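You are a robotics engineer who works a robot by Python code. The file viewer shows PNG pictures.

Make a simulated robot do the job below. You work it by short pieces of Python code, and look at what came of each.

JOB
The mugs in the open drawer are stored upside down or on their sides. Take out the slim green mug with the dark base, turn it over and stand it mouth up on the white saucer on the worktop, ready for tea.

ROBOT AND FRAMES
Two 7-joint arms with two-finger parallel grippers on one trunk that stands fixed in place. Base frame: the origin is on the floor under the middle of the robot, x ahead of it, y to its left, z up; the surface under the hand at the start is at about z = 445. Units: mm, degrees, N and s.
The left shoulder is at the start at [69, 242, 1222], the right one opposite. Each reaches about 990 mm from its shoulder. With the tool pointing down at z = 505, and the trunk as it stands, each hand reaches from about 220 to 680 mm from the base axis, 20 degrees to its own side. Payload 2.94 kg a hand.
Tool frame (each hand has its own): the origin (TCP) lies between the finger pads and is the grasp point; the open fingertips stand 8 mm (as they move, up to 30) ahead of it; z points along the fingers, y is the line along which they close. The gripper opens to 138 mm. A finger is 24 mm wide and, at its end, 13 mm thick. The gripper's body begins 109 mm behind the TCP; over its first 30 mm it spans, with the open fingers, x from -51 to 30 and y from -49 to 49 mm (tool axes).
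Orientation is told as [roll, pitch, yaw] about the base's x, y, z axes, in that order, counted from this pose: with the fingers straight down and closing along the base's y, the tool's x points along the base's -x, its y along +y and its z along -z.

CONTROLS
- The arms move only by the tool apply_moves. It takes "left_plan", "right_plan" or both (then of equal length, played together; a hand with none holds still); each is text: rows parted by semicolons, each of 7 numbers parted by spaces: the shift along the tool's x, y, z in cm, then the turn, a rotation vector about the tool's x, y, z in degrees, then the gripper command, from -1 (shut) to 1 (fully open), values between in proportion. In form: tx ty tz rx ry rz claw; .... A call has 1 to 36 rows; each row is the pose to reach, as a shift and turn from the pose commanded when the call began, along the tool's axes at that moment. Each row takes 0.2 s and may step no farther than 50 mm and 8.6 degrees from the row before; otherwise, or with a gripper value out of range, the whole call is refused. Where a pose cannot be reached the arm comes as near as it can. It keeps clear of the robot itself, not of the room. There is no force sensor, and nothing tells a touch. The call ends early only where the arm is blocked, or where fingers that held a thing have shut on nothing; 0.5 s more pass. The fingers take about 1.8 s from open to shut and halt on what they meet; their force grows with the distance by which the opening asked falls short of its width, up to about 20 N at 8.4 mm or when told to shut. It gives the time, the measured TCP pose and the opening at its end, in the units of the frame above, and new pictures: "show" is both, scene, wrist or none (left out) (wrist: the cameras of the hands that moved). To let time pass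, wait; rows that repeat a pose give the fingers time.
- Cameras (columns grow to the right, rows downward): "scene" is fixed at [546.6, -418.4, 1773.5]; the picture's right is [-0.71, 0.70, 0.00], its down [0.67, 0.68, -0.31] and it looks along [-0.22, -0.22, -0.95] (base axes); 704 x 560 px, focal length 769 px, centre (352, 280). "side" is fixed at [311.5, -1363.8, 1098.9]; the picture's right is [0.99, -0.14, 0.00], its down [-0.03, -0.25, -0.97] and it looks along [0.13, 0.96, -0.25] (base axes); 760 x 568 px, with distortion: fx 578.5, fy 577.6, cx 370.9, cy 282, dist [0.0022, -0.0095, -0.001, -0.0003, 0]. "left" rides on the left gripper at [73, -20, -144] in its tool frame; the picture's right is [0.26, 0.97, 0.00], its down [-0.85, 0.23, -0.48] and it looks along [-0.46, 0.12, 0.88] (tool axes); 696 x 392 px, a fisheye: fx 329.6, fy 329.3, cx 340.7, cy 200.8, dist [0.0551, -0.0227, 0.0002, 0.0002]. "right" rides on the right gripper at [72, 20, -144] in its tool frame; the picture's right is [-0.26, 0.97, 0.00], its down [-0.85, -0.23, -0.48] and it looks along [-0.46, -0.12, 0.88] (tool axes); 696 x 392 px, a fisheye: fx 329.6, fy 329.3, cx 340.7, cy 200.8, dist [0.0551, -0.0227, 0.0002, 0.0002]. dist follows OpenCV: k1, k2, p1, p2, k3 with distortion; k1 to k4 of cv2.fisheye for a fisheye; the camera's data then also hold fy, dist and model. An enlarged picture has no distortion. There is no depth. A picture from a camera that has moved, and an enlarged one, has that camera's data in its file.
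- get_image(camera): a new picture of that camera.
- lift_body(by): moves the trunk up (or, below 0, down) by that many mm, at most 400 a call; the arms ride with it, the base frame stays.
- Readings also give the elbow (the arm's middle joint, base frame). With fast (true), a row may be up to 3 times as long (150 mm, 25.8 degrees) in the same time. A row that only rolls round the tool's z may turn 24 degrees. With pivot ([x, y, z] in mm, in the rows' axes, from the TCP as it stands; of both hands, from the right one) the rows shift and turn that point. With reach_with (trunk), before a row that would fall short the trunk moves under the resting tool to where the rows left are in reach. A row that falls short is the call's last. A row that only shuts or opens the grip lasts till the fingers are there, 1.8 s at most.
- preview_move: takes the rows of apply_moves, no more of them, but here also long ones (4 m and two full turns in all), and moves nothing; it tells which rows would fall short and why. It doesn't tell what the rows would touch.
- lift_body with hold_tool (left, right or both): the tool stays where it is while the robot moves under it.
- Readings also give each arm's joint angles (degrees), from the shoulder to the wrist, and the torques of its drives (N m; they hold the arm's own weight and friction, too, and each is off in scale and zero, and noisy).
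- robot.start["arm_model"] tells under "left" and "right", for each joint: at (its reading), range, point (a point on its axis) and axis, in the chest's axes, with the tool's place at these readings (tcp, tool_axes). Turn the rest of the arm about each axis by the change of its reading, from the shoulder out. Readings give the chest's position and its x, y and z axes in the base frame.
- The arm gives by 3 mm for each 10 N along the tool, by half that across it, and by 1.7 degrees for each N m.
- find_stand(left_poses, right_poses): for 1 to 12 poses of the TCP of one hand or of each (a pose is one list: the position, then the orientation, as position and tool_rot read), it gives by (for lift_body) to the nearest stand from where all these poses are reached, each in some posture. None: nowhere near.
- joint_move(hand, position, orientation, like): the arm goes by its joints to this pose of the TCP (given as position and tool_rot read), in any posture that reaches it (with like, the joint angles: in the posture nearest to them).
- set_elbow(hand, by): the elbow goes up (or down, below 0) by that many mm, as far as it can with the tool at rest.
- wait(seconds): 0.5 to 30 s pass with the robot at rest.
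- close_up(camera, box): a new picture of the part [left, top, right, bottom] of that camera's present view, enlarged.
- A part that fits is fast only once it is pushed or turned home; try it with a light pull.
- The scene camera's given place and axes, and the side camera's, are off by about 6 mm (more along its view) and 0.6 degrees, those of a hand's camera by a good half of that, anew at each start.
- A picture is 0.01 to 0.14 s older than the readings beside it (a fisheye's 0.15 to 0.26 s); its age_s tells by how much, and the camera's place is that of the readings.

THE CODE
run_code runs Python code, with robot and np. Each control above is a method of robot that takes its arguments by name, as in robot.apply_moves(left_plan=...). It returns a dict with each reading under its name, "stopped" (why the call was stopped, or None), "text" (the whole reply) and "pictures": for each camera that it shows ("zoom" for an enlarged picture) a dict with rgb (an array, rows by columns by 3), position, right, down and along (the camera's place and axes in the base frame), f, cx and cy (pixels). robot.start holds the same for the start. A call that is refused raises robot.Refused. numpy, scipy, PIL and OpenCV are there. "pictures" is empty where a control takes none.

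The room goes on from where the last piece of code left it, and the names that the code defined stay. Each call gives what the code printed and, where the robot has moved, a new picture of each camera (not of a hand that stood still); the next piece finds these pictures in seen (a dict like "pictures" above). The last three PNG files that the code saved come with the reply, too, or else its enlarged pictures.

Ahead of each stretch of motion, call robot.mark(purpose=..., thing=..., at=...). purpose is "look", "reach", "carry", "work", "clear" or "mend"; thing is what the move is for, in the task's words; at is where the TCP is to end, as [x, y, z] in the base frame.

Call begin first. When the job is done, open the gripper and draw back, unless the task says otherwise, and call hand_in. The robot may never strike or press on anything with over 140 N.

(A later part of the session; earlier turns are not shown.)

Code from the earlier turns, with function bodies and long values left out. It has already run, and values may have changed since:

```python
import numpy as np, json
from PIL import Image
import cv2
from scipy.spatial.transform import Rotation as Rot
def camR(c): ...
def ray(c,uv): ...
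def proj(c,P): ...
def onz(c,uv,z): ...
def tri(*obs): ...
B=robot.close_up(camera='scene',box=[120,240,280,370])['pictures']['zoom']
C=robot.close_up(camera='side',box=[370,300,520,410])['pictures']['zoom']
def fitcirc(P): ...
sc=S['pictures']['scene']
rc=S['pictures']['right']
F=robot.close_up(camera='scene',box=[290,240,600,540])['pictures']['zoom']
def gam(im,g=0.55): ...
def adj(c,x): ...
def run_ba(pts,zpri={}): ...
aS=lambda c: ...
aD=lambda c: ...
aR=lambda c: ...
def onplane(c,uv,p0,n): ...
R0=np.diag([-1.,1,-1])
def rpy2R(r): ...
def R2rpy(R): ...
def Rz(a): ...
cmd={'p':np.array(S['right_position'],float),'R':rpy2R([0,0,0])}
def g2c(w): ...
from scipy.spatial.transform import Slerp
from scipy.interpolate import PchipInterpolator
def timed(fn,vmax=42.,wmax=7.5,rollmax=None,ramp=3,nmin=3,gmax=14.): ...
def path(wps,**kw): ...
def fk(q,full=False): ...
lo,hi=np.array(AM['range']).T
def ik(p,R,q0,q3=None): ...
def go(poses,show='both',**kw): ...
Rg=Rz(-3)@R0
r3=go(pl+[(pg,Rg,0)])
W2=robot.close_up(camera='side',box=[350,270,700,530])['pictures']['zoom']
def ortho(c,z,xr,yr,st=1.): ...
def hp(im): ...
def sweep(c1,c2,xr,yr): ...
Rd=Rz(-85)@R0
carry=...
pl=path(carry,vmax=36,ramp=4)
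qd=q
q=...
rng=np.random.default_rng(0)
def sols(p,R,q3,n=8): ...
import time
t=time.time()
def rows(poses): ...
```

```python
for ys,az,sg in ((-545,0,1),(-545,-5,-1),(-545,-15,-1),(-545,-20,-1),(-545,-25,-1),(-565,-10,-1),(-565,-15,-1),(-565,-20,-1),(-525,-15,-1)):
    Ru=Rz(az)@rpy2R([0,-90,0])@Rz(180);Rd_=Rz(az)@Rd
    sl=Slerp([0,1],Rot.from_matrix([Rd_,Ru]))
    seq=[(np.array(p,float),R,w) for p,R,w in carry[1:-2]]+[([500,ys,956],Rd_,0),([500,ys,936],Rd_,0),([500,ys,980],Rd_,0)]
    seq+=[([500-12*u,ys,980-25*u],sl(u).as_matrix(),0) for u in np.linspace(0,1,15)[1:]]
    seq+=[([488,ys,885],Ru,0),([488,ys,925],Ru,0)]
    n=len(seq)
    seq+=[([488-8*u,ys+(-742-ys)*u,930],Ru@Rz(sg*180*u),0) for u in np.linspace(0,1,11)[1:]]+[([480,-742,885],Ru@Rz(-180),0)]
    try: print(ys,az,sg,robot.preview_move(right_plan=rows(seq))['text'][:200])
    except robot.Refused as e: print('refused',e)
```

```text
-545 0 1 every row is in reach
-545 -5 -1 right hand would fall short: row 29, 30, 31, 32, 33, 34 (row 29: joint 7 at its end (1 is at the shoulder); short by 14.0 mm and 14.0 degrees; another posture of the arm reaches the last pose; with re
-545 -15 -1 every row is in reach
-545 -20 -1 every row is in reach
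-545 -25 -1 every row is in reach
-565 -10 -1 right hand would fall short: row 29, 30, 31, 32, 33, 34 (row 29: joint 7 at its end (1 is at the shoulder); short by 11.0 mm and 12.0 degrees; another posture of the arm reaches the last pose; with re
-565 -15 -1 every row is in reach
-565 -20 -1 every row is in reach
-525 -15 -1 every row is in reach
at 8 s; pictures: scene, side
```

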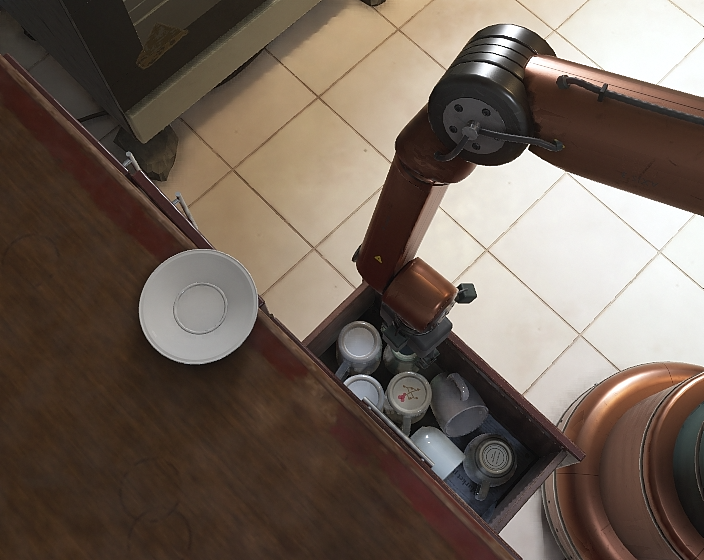

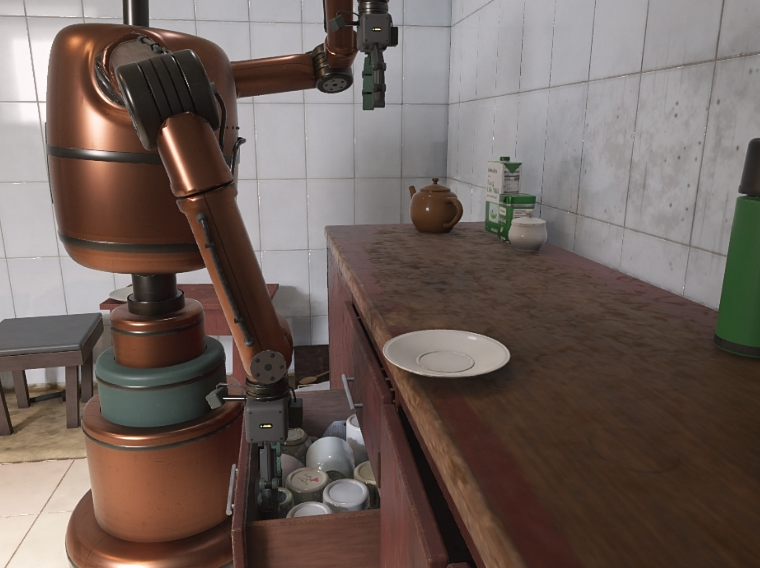

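```python
Rd=Rz(-100)@R0
lift=[(np.array([x,-558.3,z]),Rg,0) for x,z in ((274,556),(275,565),(275.7,579),(276.3,597),(276.7,619),(277,644))]
sv=dict(cmd);cmd.update(p=lift[-1][0],R=Rg,w=0)
carry=[([278,-558,670],Rg,0),([289,-556,730],Rz(-10)@R0,0),([325,-550,915],Rz(-55)@R0,0),([385,-546,980],Rz(-77)@R0,0),([465,-545,980],Rz(-96)@R0,0),([497,-545,955],Rd,0)]
W=[(cmd['p'],cmd['R'],0)]+[(np.array(p,float),R,w) for p,R,w in carry]
d=np.r_[0,np.cumsum([np.linalg.norm(b[0]-a[0]) for a,b in zip(W[:-1],W[1:])])]
Pf=PchipInterpolator(d,[w[0] for w in W]);SL=Slerp(d,Rot.from_matrix([w[1] for w in W]))
v=np.r_[np.ones(16),.8,.6,.4,.2];s=np.minimum(np.cumsum(v)/v.sum()*d[-1],d[-1])
pl=lift+[(Pf(x),SL(x).as_matrix(),0) for x in s]
cmd.update(sv)
print([round(float(np.degrees(Rot.from_matrix(a[1].T@b[1]).magnitude())),1) for a,b in zip(pl[:-1],pl[1:])])
robot.mark(purpose='carry',thing='slim green mug with the dark base',at=[497,-545,936])
r4=go(pl)
if r4:
    K4=robot.close_up(camera='right',box=[230,60,470,280])['pictures']['zoom']
    L4=robot.close_up(camera='side',box=[350,210,500,340])['pictures']['zoom']
    M4=robot.close_up(camera='scene',box=[320,280,540,520])['pictures']['zoom']
```

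```text
[0.0, 0.0, 0.0, 0.0, 0.0, 0.1, 3.1, 3.1, 5.7, 6.4, 6.4, 6.4, 6.4, 6.4, 6.4, 6.6, 6.7, 6.7, 6.6, 6.4, 6.4, 4.0, 1.6, 1.1, 0.5]
26 rows; cmd [ 497. -545.  955.] [   0.    0. -100.]
{'stopped': None, 'time_s': 14.0, 'left_position': [503.7, -75.0, 1157.3], 'right_position': [498.3, -543.9, 954.6], 'right_tool_rot': [-0.2, 0.1, -99.8], 'right_grip_width': 58.3, 'right_joint angles': [73.8, 97.6, -82.9, 86.6, -75.0, 75.6, -76.8], 'right_joint torques': [16.04, 11.27, 11.02, -2.14, 1.22, 0.09, 0.0], 'right_elbow': [165.1, -598.6, 1295.2], "right joints allow a turn about the tool's z of": [250.0, -90.0], 'chest position': [25.5, -1.0, 1200.7]}
at 14 s; pictures: scene, right, side, 059_zoom.png, 060_zoom.png, 061_zoom.png
```

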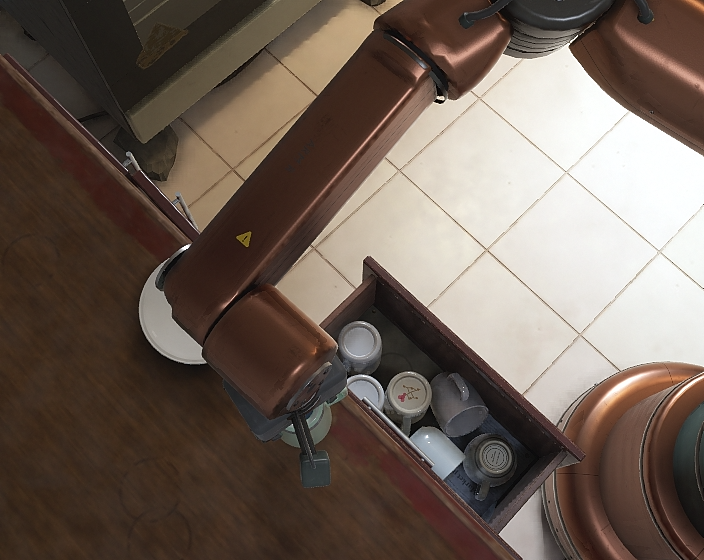

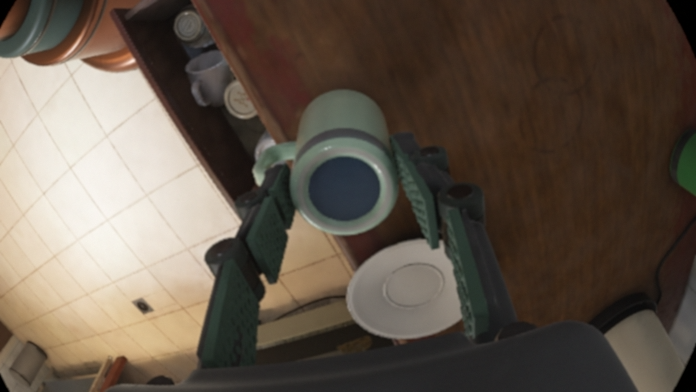

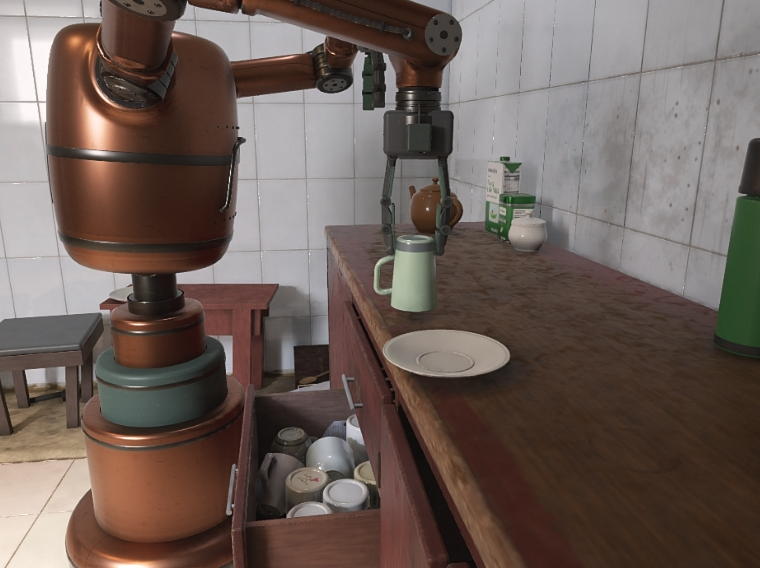

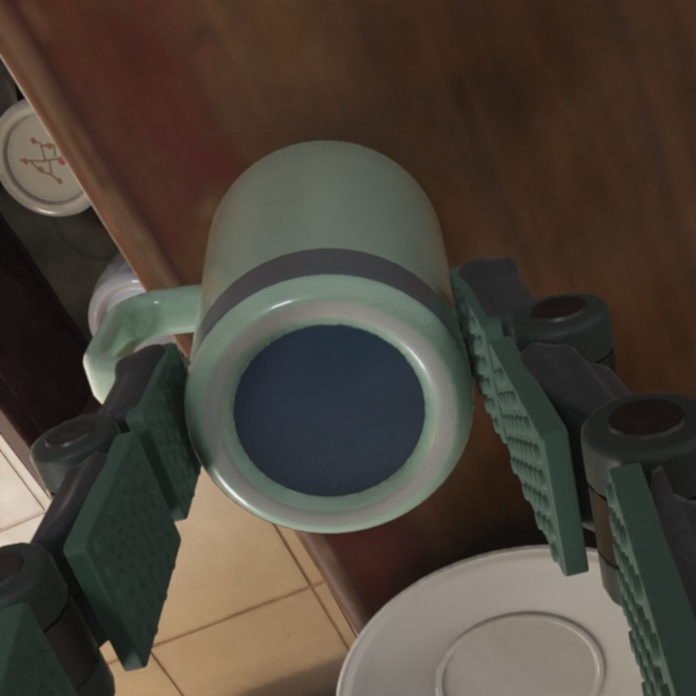

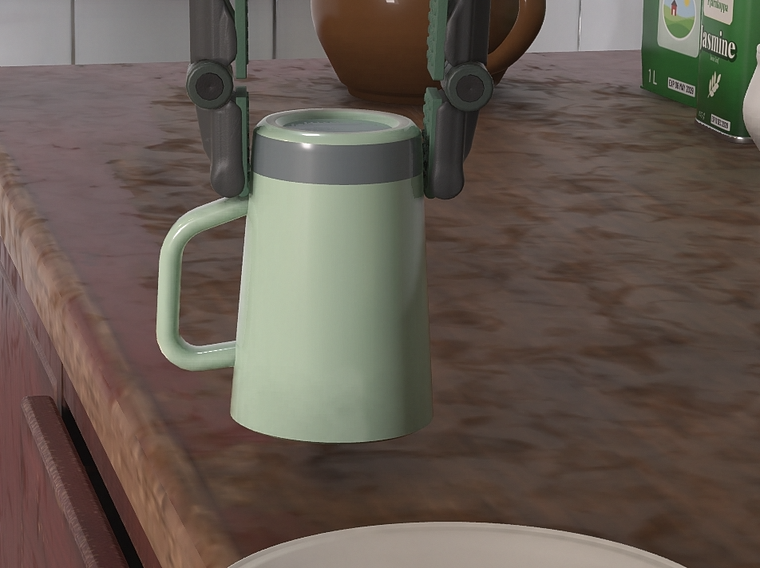

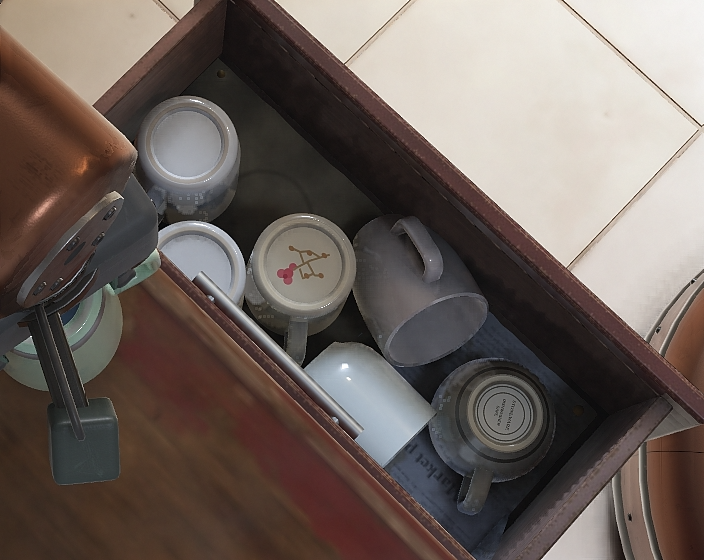

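```python
Pt=np.array(r4['right_position']);Rt=rpy2R(r4['right_tool_rot'])
for z in (946,949,952): print('disc',z,fitcirc(onz(aR(K4),[(234,410),(425,410),(331,325),(329,496)],z)))
print('mouth (hand cam)',[(z,fitcirc(onz(aR(K4),[(328,140),(262,159),(392,159),(228,195),(425,195)],z))) for z in (846,850)])
for z in (843,845,847,849): print('mouth (side)',z,fitcirc(onz(aD(L4),[(230,409),(434,411),(333,443),(270,436),(400,436)],z)))
print('mouth (scene)',[(z,fitcirc(onz(aS(M4),[(123,325),(112,360),(85,383),(30,386),(8,371)],z))) for z in (845,)])
print('tips',[onplane(aD(L4),uv,Pt-Rt[:,0]*12,Rt[:,0]) for uv in ((248,197),(425,198))],'expected',[Pt-Rt[:,0]*12+Rt[:,1]*s*30+Rt[:,2]*27 for s in(-1,1)])
print('top',onplane(aD(L4),(338,122),[0,-546,0],[0,1,0]))
r4c=r4['pictures']['right']
print('scene-right',sweep(aS(sc),aR(r4c),(560,680),(-620,-450)),'right-right',sweep(aR(rc),aR(r4c),(560,640),(-560,-400)), sweep(aR(rc),aR(r4c),(450,560),(-470,-350)))
N4=robot.close_up(camera='right',box=[335,225,475,345])['pictures']['zoom']
```

```text
disc 946 (array([ 499.31, -547.87]), 18.9, 0.01)
disc 949 (array([ 499.92, -546.5 ]), 18.5, 0.01)
disc 952 (array([ 500.54, -545.13]), 18.1, 0.01)
mouth (hand cam) [(846, (array([ 499.91, -545.96]), 34.0, 0.09)), (850, (array([ 500.4 , -544.88]), 33.5, 0.09))]
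mouth (side) 843 (array([ 497.25, -535.42]), 35.8, 0.21)
mouth (side) 845 (array([ 495.81, -541.9 ]), 35.5, 0.21)
mouth (side) 847 (array([ 494.37, -548.39]), 35.2, 0.21)
mouth (side) 849 (array([ 492.93, -554.87]), 34.9, 0.21)
mouth (scene) [(845, (array([ 493.68, -548.36]), 34.5, 0.13))]
tips [array([ 464.38, -550.17,  924.11]), array([ 522.6 , -560.22,  923.82])] expected [array([ 466.61, -550.56,  927.68]), array([ 525.73, -560.77,  927.47])]
top [ 495.71 -546.    947.84]
scene-right [(0.09, np.float64(832.0)), (0.09, np.float64(831.0)), (0.09, np.float64(833.0))] right-right [(0.15, np.float64(821.0)), (0.15, np.float64(820.0)), (0.14, np.float64(822.0))] [(0.04, np.float64(822.0)), (0.04, np.float64(821.0)), (0.04, np.float64(820.0))]
at 14 s; pictures: 063_zoom.png
```

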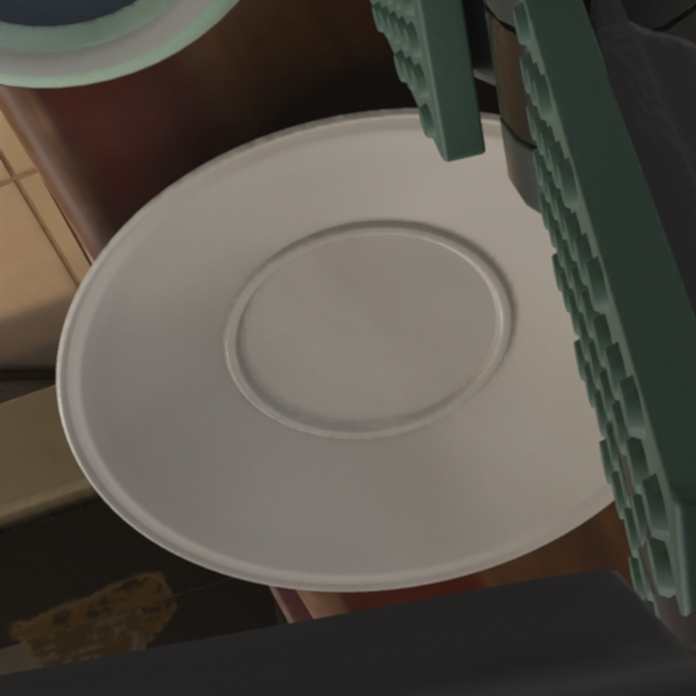

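```python
print('saucer',tri((aR(N4),(369,327)),(aS(B),(354,295)),(aD(C),(383,315))))
for z in (834,837,840): print(z,fitcirc(onz(aR(N4),[(222,345),(517,315),(385,220),(350,440),(260,262),(470,398)],z)))
O4=robot.close_up(camera='right',box=[420,0,660,200])['pictures']['zoom']
O5=robot.close_up(camera='right',box=[200,0,420,120])['pictures']['zoom']
O6=robot.close_up(camera='scene',box=[60,400,260,560])['pictures']['zoom']
O7=robot.close_up(camera='side',box=[400,370,620,540])['pictures']['zoom']
O8=robot.close_up(camera='scene',box=[0,100,220,300])['pictures']['zoom']
def hp(im):
    g=np.log(im.astype(np.float32)+8);return cv2.GaussianBlur(g,(0,0),1.2)-cv2.GaussianBlur(g,(0,0),4)
print('ring stains',sweep(aS(O6),aR(O4),(625,715),(-640,-530)))
def hp(im):
    g=np.log(im.astype(np.float32)+8);g=g[...,0]+g[...,2]-2*g[...,1];return (cv2.GaussianBlur(g,(0,0),1.5)-cv2.GaussianBlur(g,(0,0),8))
print('red paint scene-side',sweep(aS(O8),aD(O7),(455,530),(-1000,-840)),sweep(aS(F),aD(W2),(448,485),(-620,-560)),sweep(aS(sc),aD(W2),(448,500),(-600,-440)))
def st(im):
    im=im.astype(float);return np.clip((im-im.mean((0,1)))/im.std((0,1)).mean()*40+128,0,255).astype(np.uint8)
Image.fromarray(np.hstack([st(ortho(aS(O6),828,(610,730),(-670,-500),.33)),st(ortho(aR(O4),828,(610,730),(-670,-500),.33))])).save('o.png')
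```

```text
saucer (array([ 493.27, -740.95,  833.04]), [3.7, 2.1, 2.1])
834 (array([ 495.96, -740.62]), 35.1, 0.35)
837 (array([ 496.35, -737.65]), 34.7, 0.34)
840 (array([ 496.74, -734.68]), 34.3, 0.34)
ring stains [(0.14, np.float64(837.0)), (0.14, np.float64(838.0)), (0.14, np.float64(836.0))]
red paint scene-side [(0.92, np.float64(827.0)), (0.9, np.float64(828.0)), (0.88, np.float64(826.0))] [(0.81, np.float64(829.0)), (0.79, np.float64(828.0)), (0.56, np.float64(830.0))] [(0.84, np.float64(828.0)), (0.77, np.float64(829.0)), (0.71, np.float64(827.0))]
at 14 s; pictures: o.png
```

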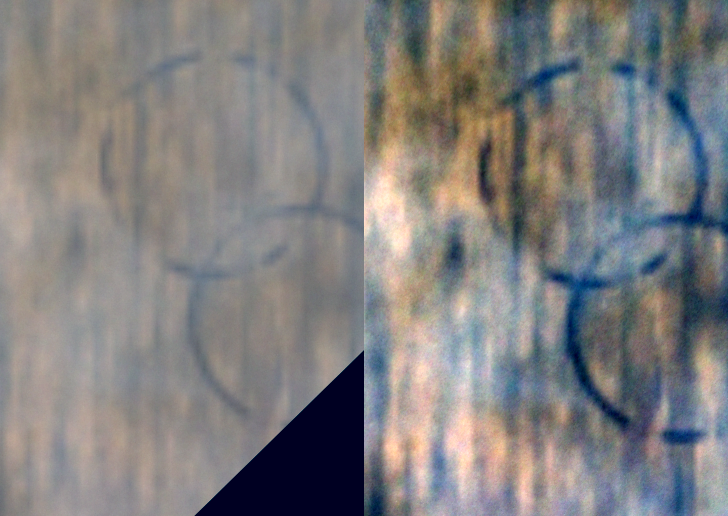

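```python
pl=[(np.array([497,-545,z]),Rd,0) for z in (950,943,938.5,936)]
r5=go(pl)
L5=robot.close_up(camera='side',box=[350,210,500,340])['pictures']['zoom']
K5=robot.close_up(camera='right',box=[230,60,470,280])['pictures']['zoom']
```

```text
4 rows; cmd [ 497. -545.  936.] [   0.    0. -100.]
{'stopped': None, 'time_s': 15.4, 'left_position': [503.6, -75.0, 1157.4], 'right_position': [498.9, -545.2, 936.9], 'right_tool_rot': [-0.2, 0.1, -99.8], 'right_grip_width': 58.3, 'right_joint angles': [72.0, 96.9, -83.3, 86.6, -75.3, 73.3, -76.7], 'right_joint torques': [15.55, 11.58, 10.32, -1.92, 1.28, -0.12, -0.03], 'right_elbow': [167.6, -597.7, 1287.6], "right joints allow a turn about the tool's z of": [250.0, -90.0], 'chest position': [25.4, -0.9, 1200.8]}
at 15 s; pictures: scene, right, side, 071_zoom.png, 072_zoom.png
```

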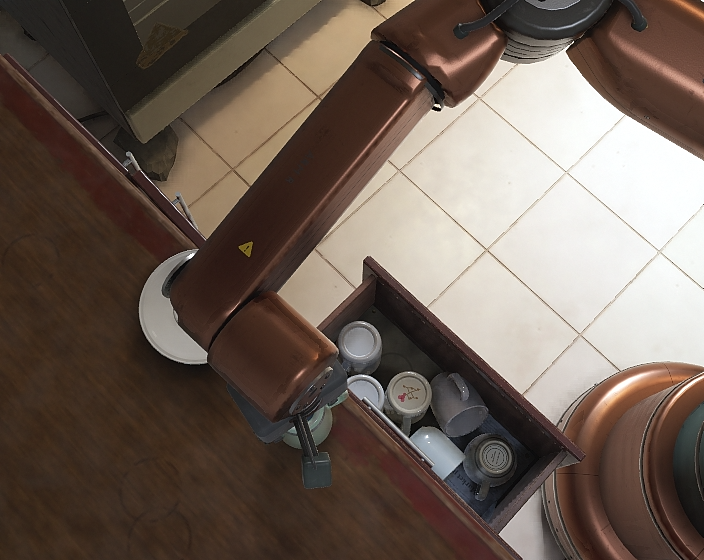

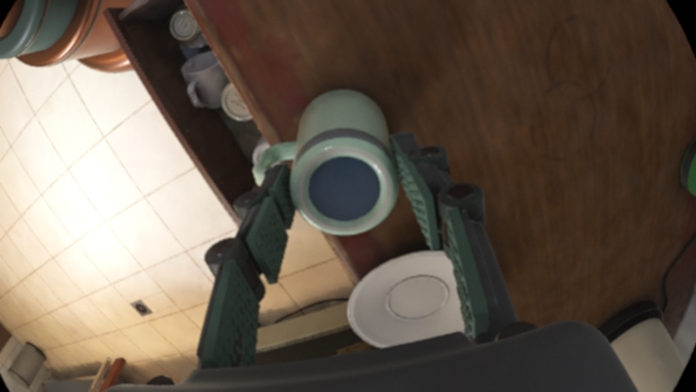

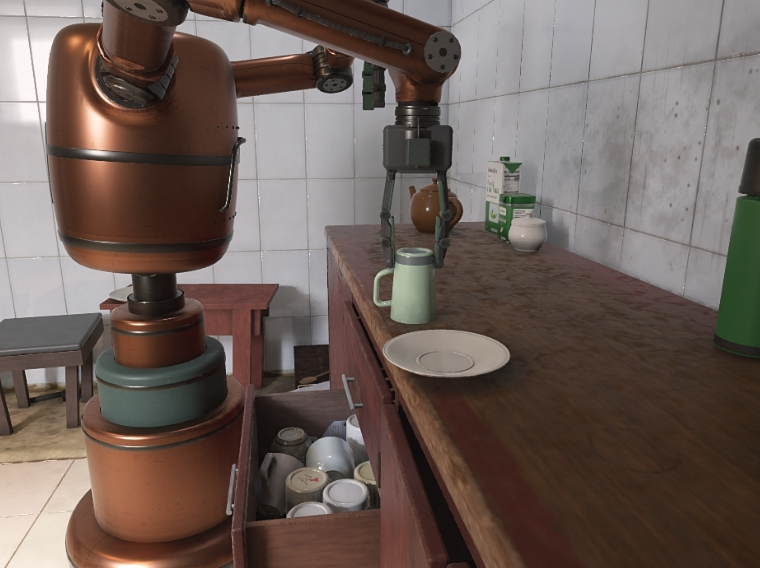

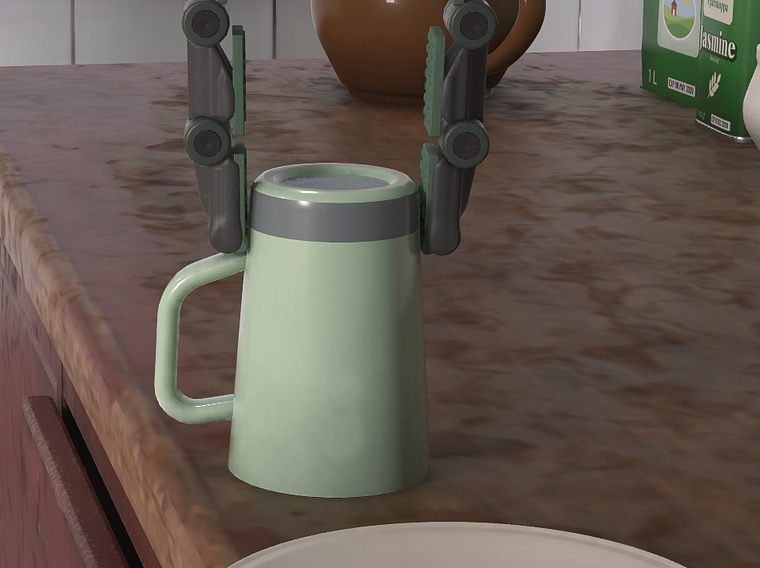

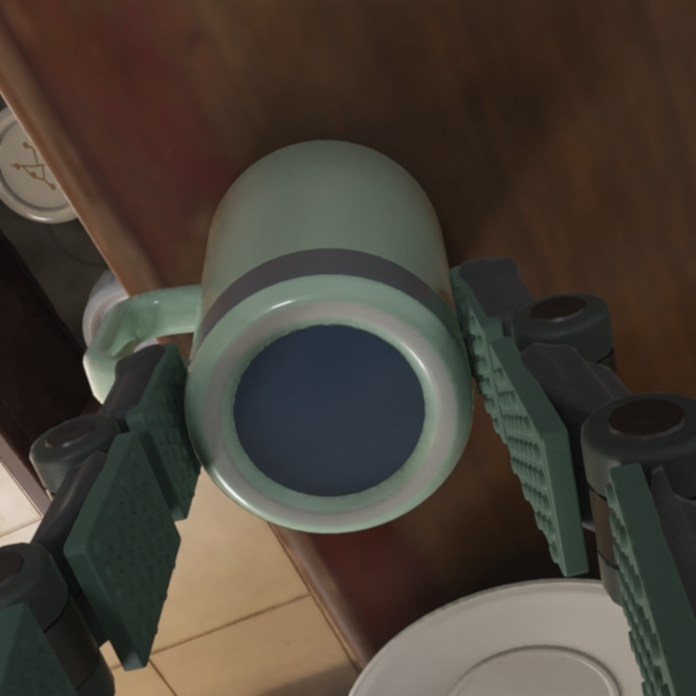

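```python
for z in (827,828,829,830): print('mouth (side)',z,fitcirc(onz(aD(L5),[(228,463),(430,465),(330,498),(270,491),(400,490)],z)))
def box(x,y,z,n=5): return np.array(np.meshgrid(np.linspace(*x,n),np.linspace(*y,n),np.linspace(*z,n))).reshape(3,-1).T
def handpts(w):
    tip=8+100*(np.sqrt(1-((w/2-6)/100)**2)-.7766);P=[]
    for s in (-1,1):
        P+=[box((-12,12),(s*w/2,s*(w/2+14)),(tip-36,tip)),box((-16,16),(s*w/2,s*(w/2+24)),(tip-85,tip-30),7)]
        for u in np.linspace(0,1,6): 
            y=w/2*(1-u)+22*u;z=(tip-80)*(1-u)-109*u;P.append(box((-13,13),(s*y,s*(y+20)),(z-3,z+3),3))
    P+=[box((-51,30),(-52,52),(-190,-109),9),box((60,97),(5,40),(-175,-138))]
    return np.vstack(P)
def mugdist(Q,c,z0,hdir,up=False):
    h=Q[:,2]-z0;hh=np.clip(h,0,102);fromb=hh if up else 102-hh
    r=28+7.5*fromb/102;d=np.hypot(np.maximum(np.linalg.norm(Q[:,:2]-c,axis=1)-r,0),h-hh)
    e=np.array([np.cos(np.radians(hdir)),np.sin(np.radians(hdir))]);a=(Q[:,:2]-c)@e;b=(Q[:,:2]-c)@[-e[1],e[0]]
    fb=h if up else 102-h
    d2=np.sqrt(np.maximum(np.abs(a-45)-17,0)**2+np.maximum(np.abs(b)-7,0)**2+np.maximum(np.abs(fb-58)-31,0)**2)
    return min(d.min(),d2.min())
MC=np.array([499.3,-547.]);ZT=831.5;az=-15
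Ru=Rz(az)@rpy2R([0,-90,0])@Rz(180);dirv=Ru[:,2]
ps_=np.r_[MC,885.]-9*dirv
sl=Slerp([0,1],Rot.from_matrix([Rd,Ru]))
p0=cmd['p'].copy()
v=np.r_[.3,.65,np.ones(13),.85,.6,.3];us=np.cumsum(v)/v.sum()
zs=PchipInterpolator([0,.03,.12,.3,.5,.7,.85,1],[958,964,972,974,968,952,934,912])(us)
sw=[(p0,Rd,78),(p0+[0,0,8],Rd,88),(p0+[0,0,20],Rd,96)]
for u,z in zip(us,zs):
    sw.append((np.r_[p0[:2]*(1-u)+ps_[:2]*u,z],sl(min(u,1)).as_matrix(),100))
sw+=[(np.r_[ps_[:2],z],Ru,w) for z,w in ((900,96),(890,91),(885,88))]
prev=cmd['R']
for p,R,w in sw:
    Q=handpts(w)@R.T+p;over=Q[Q[:,0]>425]
    print(p.round(),round(np.degrees(Rot.from_matrix(prev.T@R).magnitude()),1),'mug',round(mugdist(Q,MC,ZT,165),1),'table',round(over[:,2].min()-ZT));prev=R
ext=[(ps_+[0,0,40],Ru,60)]+[(ps_+[-6*u,-195*u,45],Ru@Rz(-180*u),60) for u in np.linspace(0,1,9)[1:]]+[(ps_+[-6,-195,0],Ru@Rz(180),60)]
print(len(sw),robot.preview_move(right_plan=rows(sw+ext))['text'])
```

```text
mouth (side) 827 (array([ 494.18, -546.11]), 35.1, 0.08)
mouth (side) 828 (array([ 493.51, -549.13]), 35.0, 0.08)
mouth (side) 829 (array([ 492.85, -552.14]), 34.8, 0.08)
mouth (side) 830 (array([ 492.18, -555.15]), 34.7, 0.08)
[ 497. -545.  936.] 0.0 mug 4.8 table 80
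[ 497. -545.  944.] 0.0 mug 12.5 table 90
[ 497. -545.  956.] 0.0 mug 17.5 table 103
[ 497. -545.  962.] 2.3 mug 22.0 table 109
[ 497. -545.  968.] 5.1 mug 25.6 table 111
[ 496. -545.  972.] 7.8 mug 24.6 table 110
[ 496. -545.  973.] 7.8 mug 22.0 table 106
[ 495. -545.  974.] 7.8 mug 19.7 table 104
[ 495. -545.  974.] 7.8 mug 17.7 table 101
[ 495. -545.  973.] 7.8 mug 16.3 table 98
[ 494. -545.  970.] 7.8 mug 15.5 table 95
[ 494. -545.  968.] 7.8 mug 15.3 table 92
[ 493. -545.  964.] 7.8 mug 15.5 table 90
[ 493. -545.  958.] 7.8 mug 16.2 table 86
[ 493. -545.  952.] 7.8 mug 17.1 table 84
[ 492. -545.  945.] 7.8 mug 18.2 table 81
[ 492. -545.  937.] 7.8 mug 19.0 table 77
[ 491. -545.  929.] 7.8 mug 19.4 table 73
[ 491. -545.  921.] 6.7 mug 19.6 table 69
[ 491. -545.  915.] 4.7 mug 19.6 table 66
[ 491. -545.  912.] 2.3 mug 19.6 table 65
[ 491. -545.  900.] 0.0 mug 16.8 table 52
[ 491. -545.  890.] 0.0 mug 13.6 table 42
[ 491. -545.  885.] 0.0 mug 11.7 table 38
24 every row is in reach
at 15 s; pictures: scene, side
```

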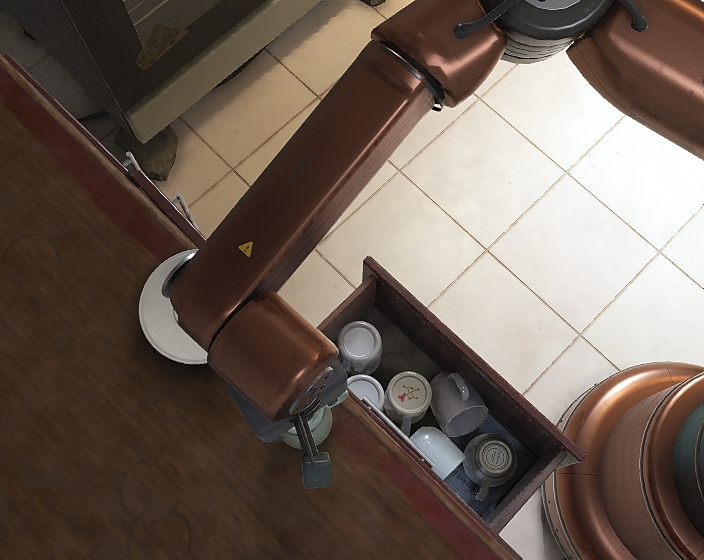

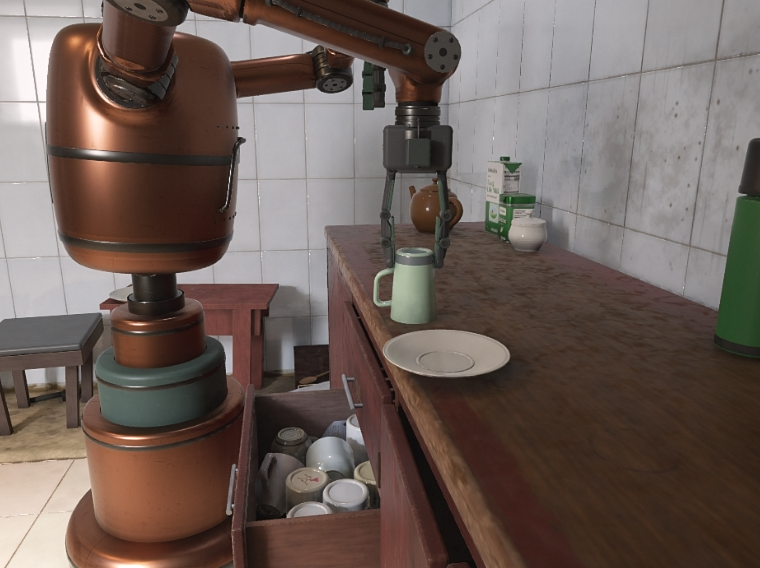

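```python
zs=PchipInterpolator([0,.03,.12,.3,.5,.7,.85,1],[962,968,978,984,982,968,945,912])(us)
sw=[(p0,Rd,78),(p0+[0,0,8],Rd,90),(p0+[0,0,20],Rd,102)]
for u,z in zip(us,zs):
    sw.append((np.r_[p0[:2]*(1-u)+ps_[:2]*u,z],sl(min(u,1)).as_matrix(),112 if u<.9 else 104))
print([round(float(mugdist(handpts(w)@R.T+p,MC,ZT,165))) for p,R,w in sw])
pv=robot.preview_move(right_plan=rows(sw+[(ps_,Ru,88)]+ext))['text'];print(pv)
if 'every row' in pv:
    robot.mark(purpose='reach',thing='slim green mug with the dark base (side grip to turn it over)',at=[float(x) for x in ps_.round()])
    r6=go(sw)
    L6=robot.close_up(camera='side',box=[330,220,480,350])['pictures']['zoom']
    K6=robot.close_up(camera='right',box=[200,80,500,330])['pictures']['zoom']
    M6=robot.close_up(camera='scene',box=[240,330,420,490])['pictures']['zoom']
```

```text
[5, 14, 21, 31, 34, 34, 32, 30, 28, 26, 25, 24, 23, 23, 24, 25, 26, 26, 22, 22, 22]
every row is in reach
code23:10: UserWarning: Gimbal lock detected. Setting third angle to zero since it is not possible to uniquely determine all angles.
  r6=go(sw)
21 rows; cmd [ 490.61 -544.67  912.  ] [-165.   90.    0.]
{'stopped': None, 'time_s': 22.0, 'left_position': [503.5, -74.7, 1157.4], 'right_position': [491.0, -544.0, 912.9], 'right_tool_rot': [83.2, 89.6, -111.8], 'right_grip_width': 104.0, 'right_joint angles': [-22.7, 26.2, 21.0, 108.8, -111.5, 1.2, -35.5], 'right_joint torques': [1.61, 10.63, 5.46, 9.79, 1.02, -1.37, 0.01], 'right_elbow': [-98.2, -417.8, 896.8], "right joints allow a turn about the tool's z of": [360.0, -190.0], 'chest position': [26.2, -0.8, 1201.5]}
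at 22 s; pictures: scene, right, side, 079_zoom.png, 080_zoom.png, 081_zoom.png
```

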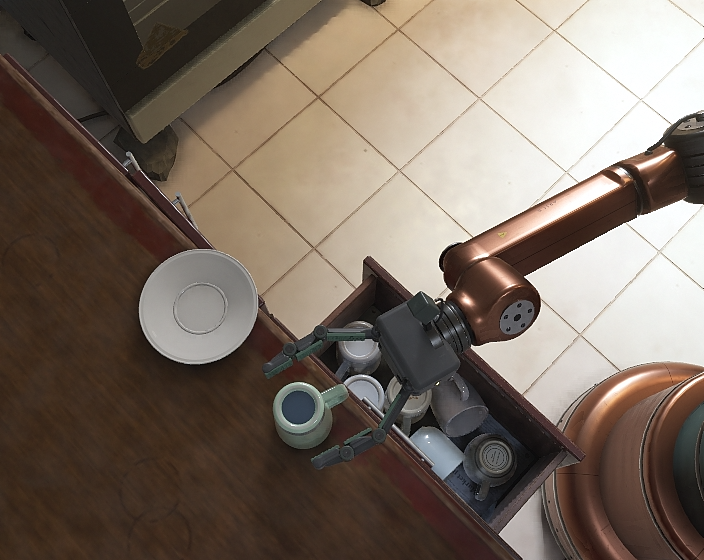

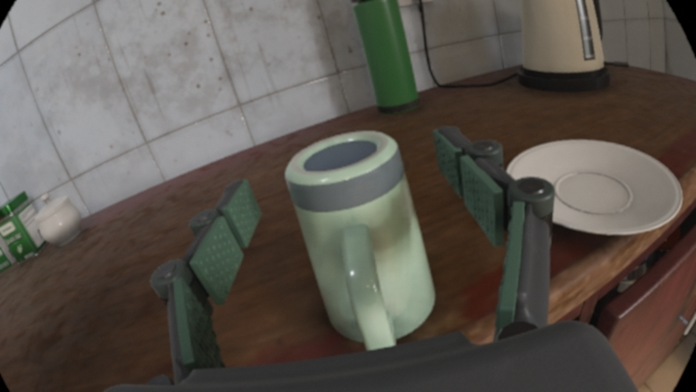

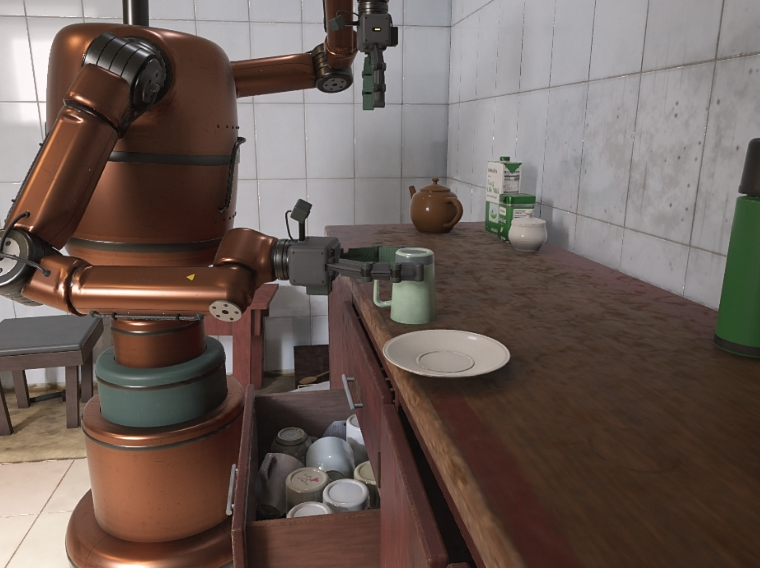

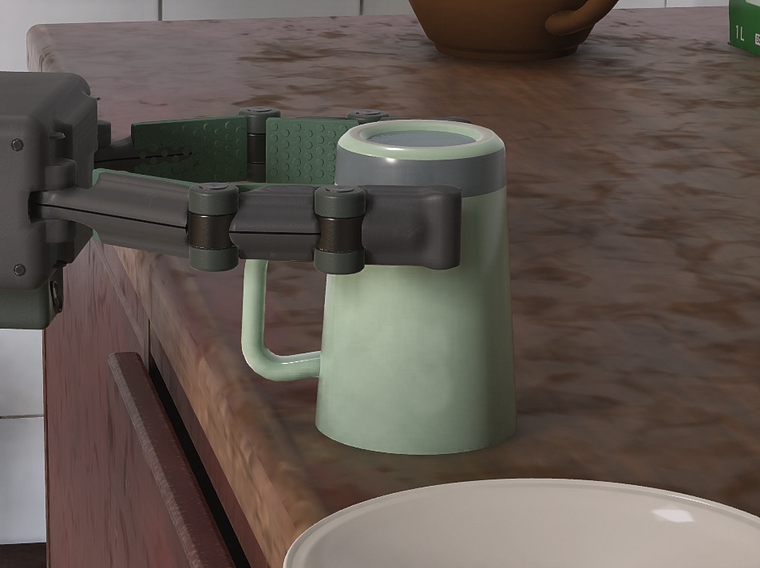

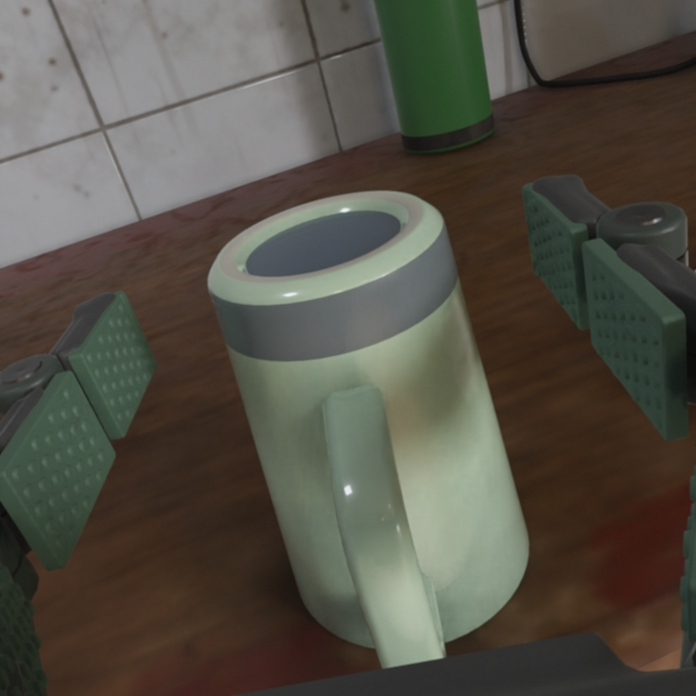

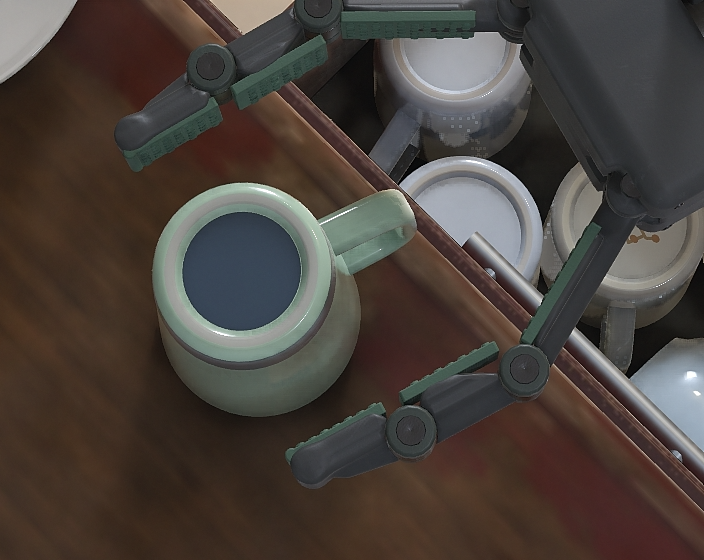

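```python
import warnings;warnings.filterwarnings('ignore')
Pt=np.array(r6['right_position']);Rt=rpy2R(r6['right_tool_rot'])
zo=-3.5
hs=onz(aS(M6),[(210,66),(411,431),(318,6),(525,370)],Pt[2]+zo+15)
pads=onz(aS(M6),[(124,153),(215,100),(287,452),(380,403)],Pt[2]+zo+12)
m=onz(aS(M6),(242,271),927.5);print('mug',m)
print('hinges rel mug (tool)',(hs-m)@Ru);print('pads rel mug',(pads-m)@Ru)
print('hinge mid rel TCP (scene - kin)',((hs[0]+hs[1])/2-Pt)@Ru)
N6=robot.close_up(camera='right',box=[500,125,696,250])['pictures']['zoom']
```

```text
mug [ 493.72 -548.76  927.5 ]
hinges rel mug (tool) [[ -3.1   63.85 -22.17]
 [ -3.1  -68.73 -22.37]
 [ -3.1   64.29 -62.12]
 [ -3.1  -69.87 -62.46]]
pads rel mug [[ -6.1   52.86  15.1 ]
 [ -6.1   53.86 -18.45]
 [ -6.1  -55.22  14.12]
 [ -6.1  -56.28 -18.25]]
hinge mid rel TCP (scene - kin) [ 11.5    1.45 -18.41]
at 22 s; pictures: 083_zoom.png
```

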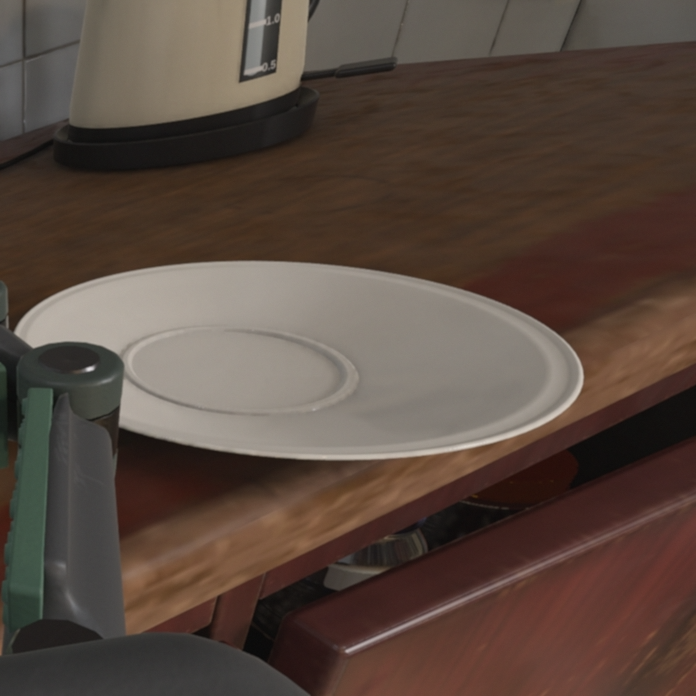

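```python
pg2=cmd['p']+2*Ru[:,1]-3*Ru[:,2];pg2[2]=885
pl=[(cmd['p']+(pg2-cmd['p'])*u,Ru,w) for u,w in ((.25,98),(.65,90),(.9,84),(1,80))]+[(pg2,Ru,0)]
pp=pg2+np.array([-2.7,-193.3,0])
def flip(sg,az2=0):
    v=np.r_[.35,.7,np.ones(20),.7,.35];u=np.cumsum(v)/v.sum()
    z=PchipInterpolator([0,.02,.1,.3,.75,.92,1],[905,912,928,942,942,926,910])(u)
    s=PchipInterpolator([0,.1,.5,.9,1],[0,.04,.5,.96,1])(u)
    return [(pg2+[0,0,5],Ru,0),(pg2+[0,0,15],Ru,0)]+[(np.r_[pg2[:2]+(pp-pg2)[:2]*b,c],Rz(az2*b)@Ru@Rz(sg*180*a),0) for a,b,c in zip(u,s,z)]
for sg in (-1,1):
    f=flip(sg);print(sg,len(f),robot.preview_move(right_plan=rows(pl+f+[(pp,f[-1][1],0),(pp-130*Ru[:,2],f[-1][1],138)]))['text'])
robot.mark(purpose='reach',thing='slim green mug with the dark base (side grip to turn it over)',at=[float(x) for x in pg2.round()])
r7=go(pl)
L7=robot.close_up(camera='side',box=[330,220,480,350])['pictures']['zoom']
K7=robot.close_up(camera='right',box=[200,60,500,330])['pictures']['zoom']
M7=robot.close_up(camera='scene',box=[240,330,420,490])['pictures']['zoom']
```

```text
-1 26 every row is in reach
1 26 every row is in reach
5 rows; cmd [ 487.19 -545.83  885.  ] [-165.   90.    0.]
{'stopped': None, 'time_s': 24.7, 'left_position': [503.4, -74.8, 1157.4], 'right_position': [486.8, -546.6, 886.1], 'right_tool_rot': [-156.2, 89.7, 8.7], 'right_grip_width': 61.8, 'right_joint angles': [-24.6, 32.7, 14.3, 104.9, -111.6, -8.5, -30.4], 'right_joint torques': [0.94, 10.91, 6.11, 8.93, 0.78, -1.38, -0.02], 'right_elbow': [-106.3, -452.2, 920.6], "right joints allow a turn about the tool's z of": [210.0, -190.0], 'chest position': [26.1, -0.9, 1201.5]}
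at 25 s; pictures: scene, right, side, 088_zoom.png, 089_zoom.png, 090_zoom.png
```

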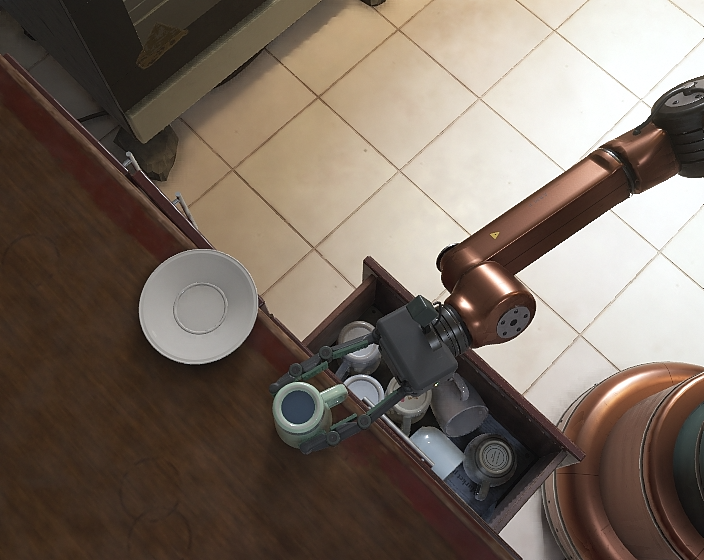

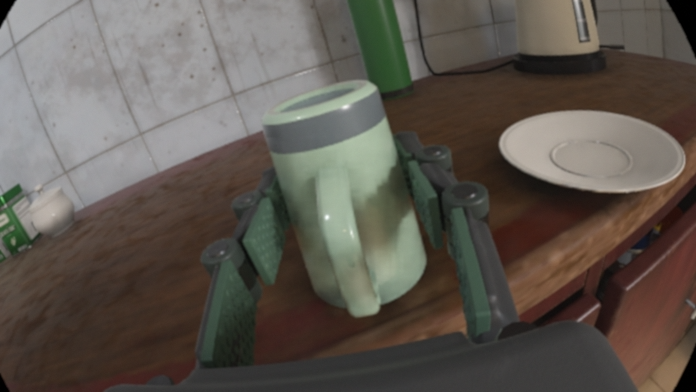

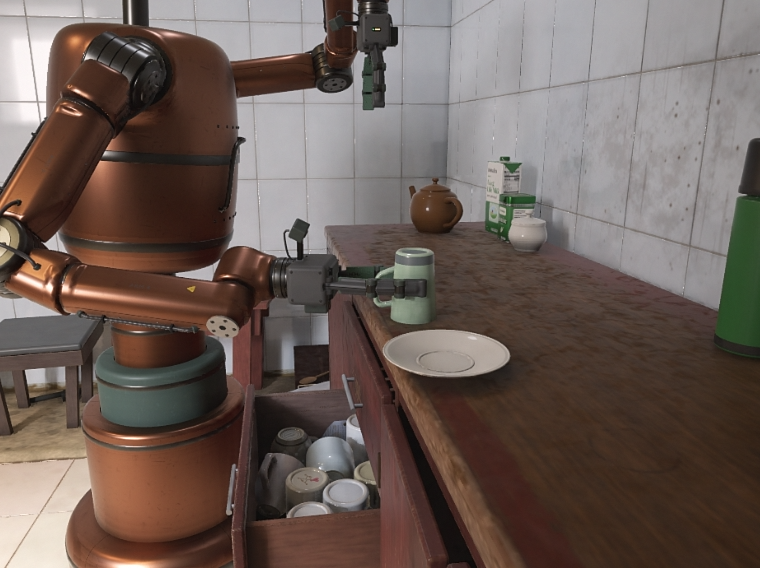

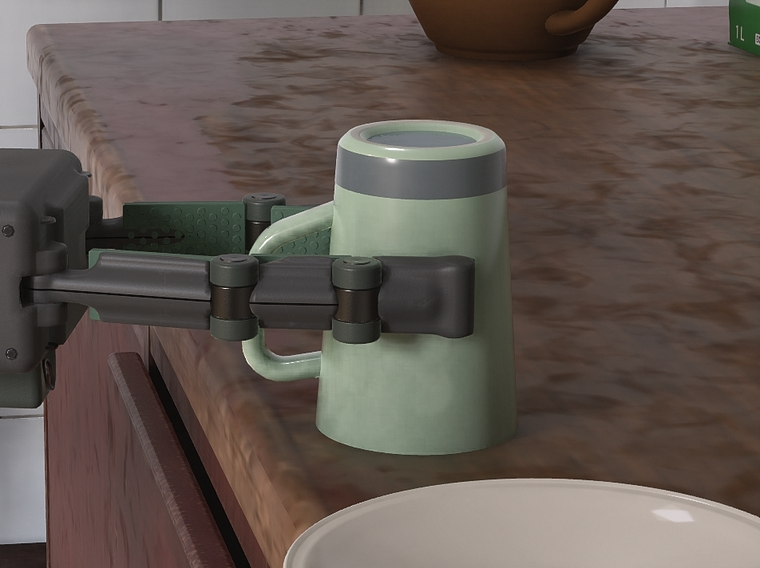

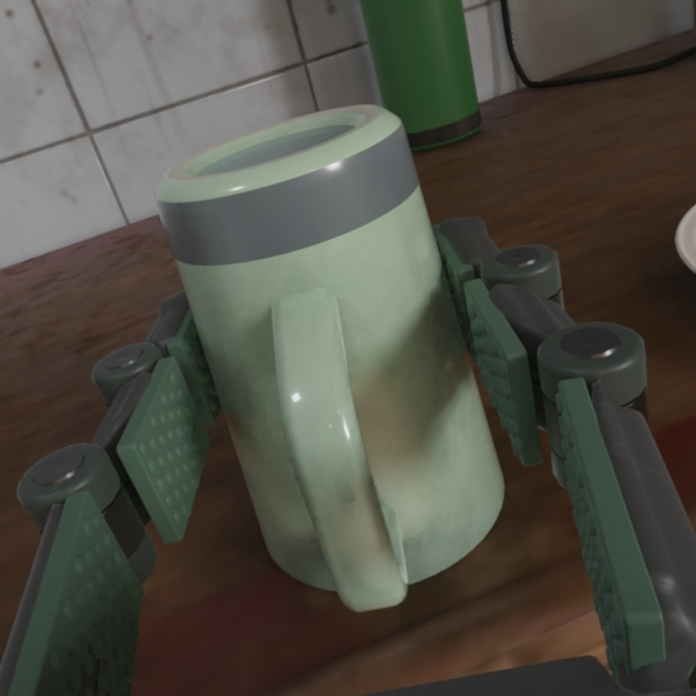

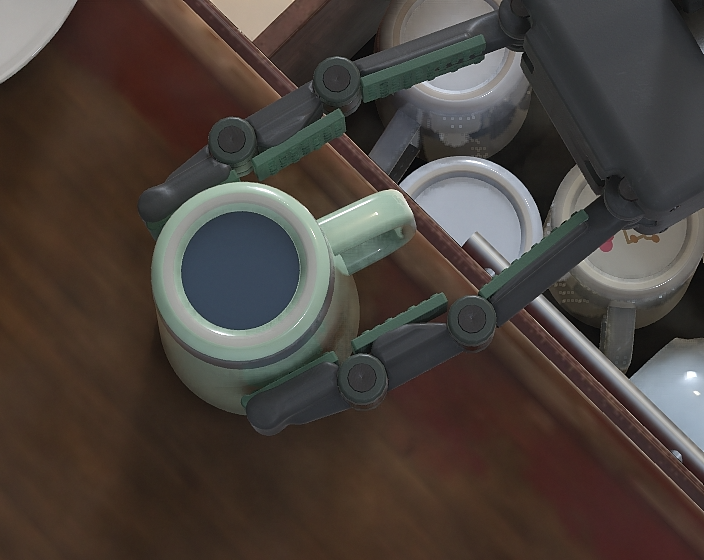

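```python
f=flip(-1)
robot.mark(purpose='carry',thing='slim green mug, turned mouth up, to the white saucer',at=[float(x) for x in pp.round()])
r8=go(f)
if r8:
    L8=robot.close_up(camera='side',box=[360,250,540,390])['pictures']['zoom']
    M8=robot.close_up(camera='scene',box=[120,240,280,370])['pictures']['zoom']
    K8=robot.close_up(camera='right',box=[170,10,520,330])['pictures']['zoom']
```

```text
26 rows; cmd [ 484.49 -739.13  910.  ] [-15. -90.   0.]
{'stopped': None, 'time_s': 31.2, 'left_position': [503.6, -75.2, 1157.3], 'right_position': [484.8, -738.6, 911.4], 'right_tool_rot': [-39.5, -89.7, 24.5], 'right_grip_width': 61.8, 'right_joint angles': [-26.8, 58.5, 20.4, 85.2, -146.3, -15.5, -149.3], 'right_joint torques': [2.11, 18.4, 12.06, 5.78, 1.52, -1.89, -0.05], 'right_elbow': [-73.1, -570.4, 1035.3], "right joints allow a turn about the tool's z of": [340.0, -30.0], 'chest position': [26.4, -1.3, 1201.0]}
at 31 s; pictures: scene, right, side, 094_zoom.png, 095_zoom.png, 096_zoom.png
```

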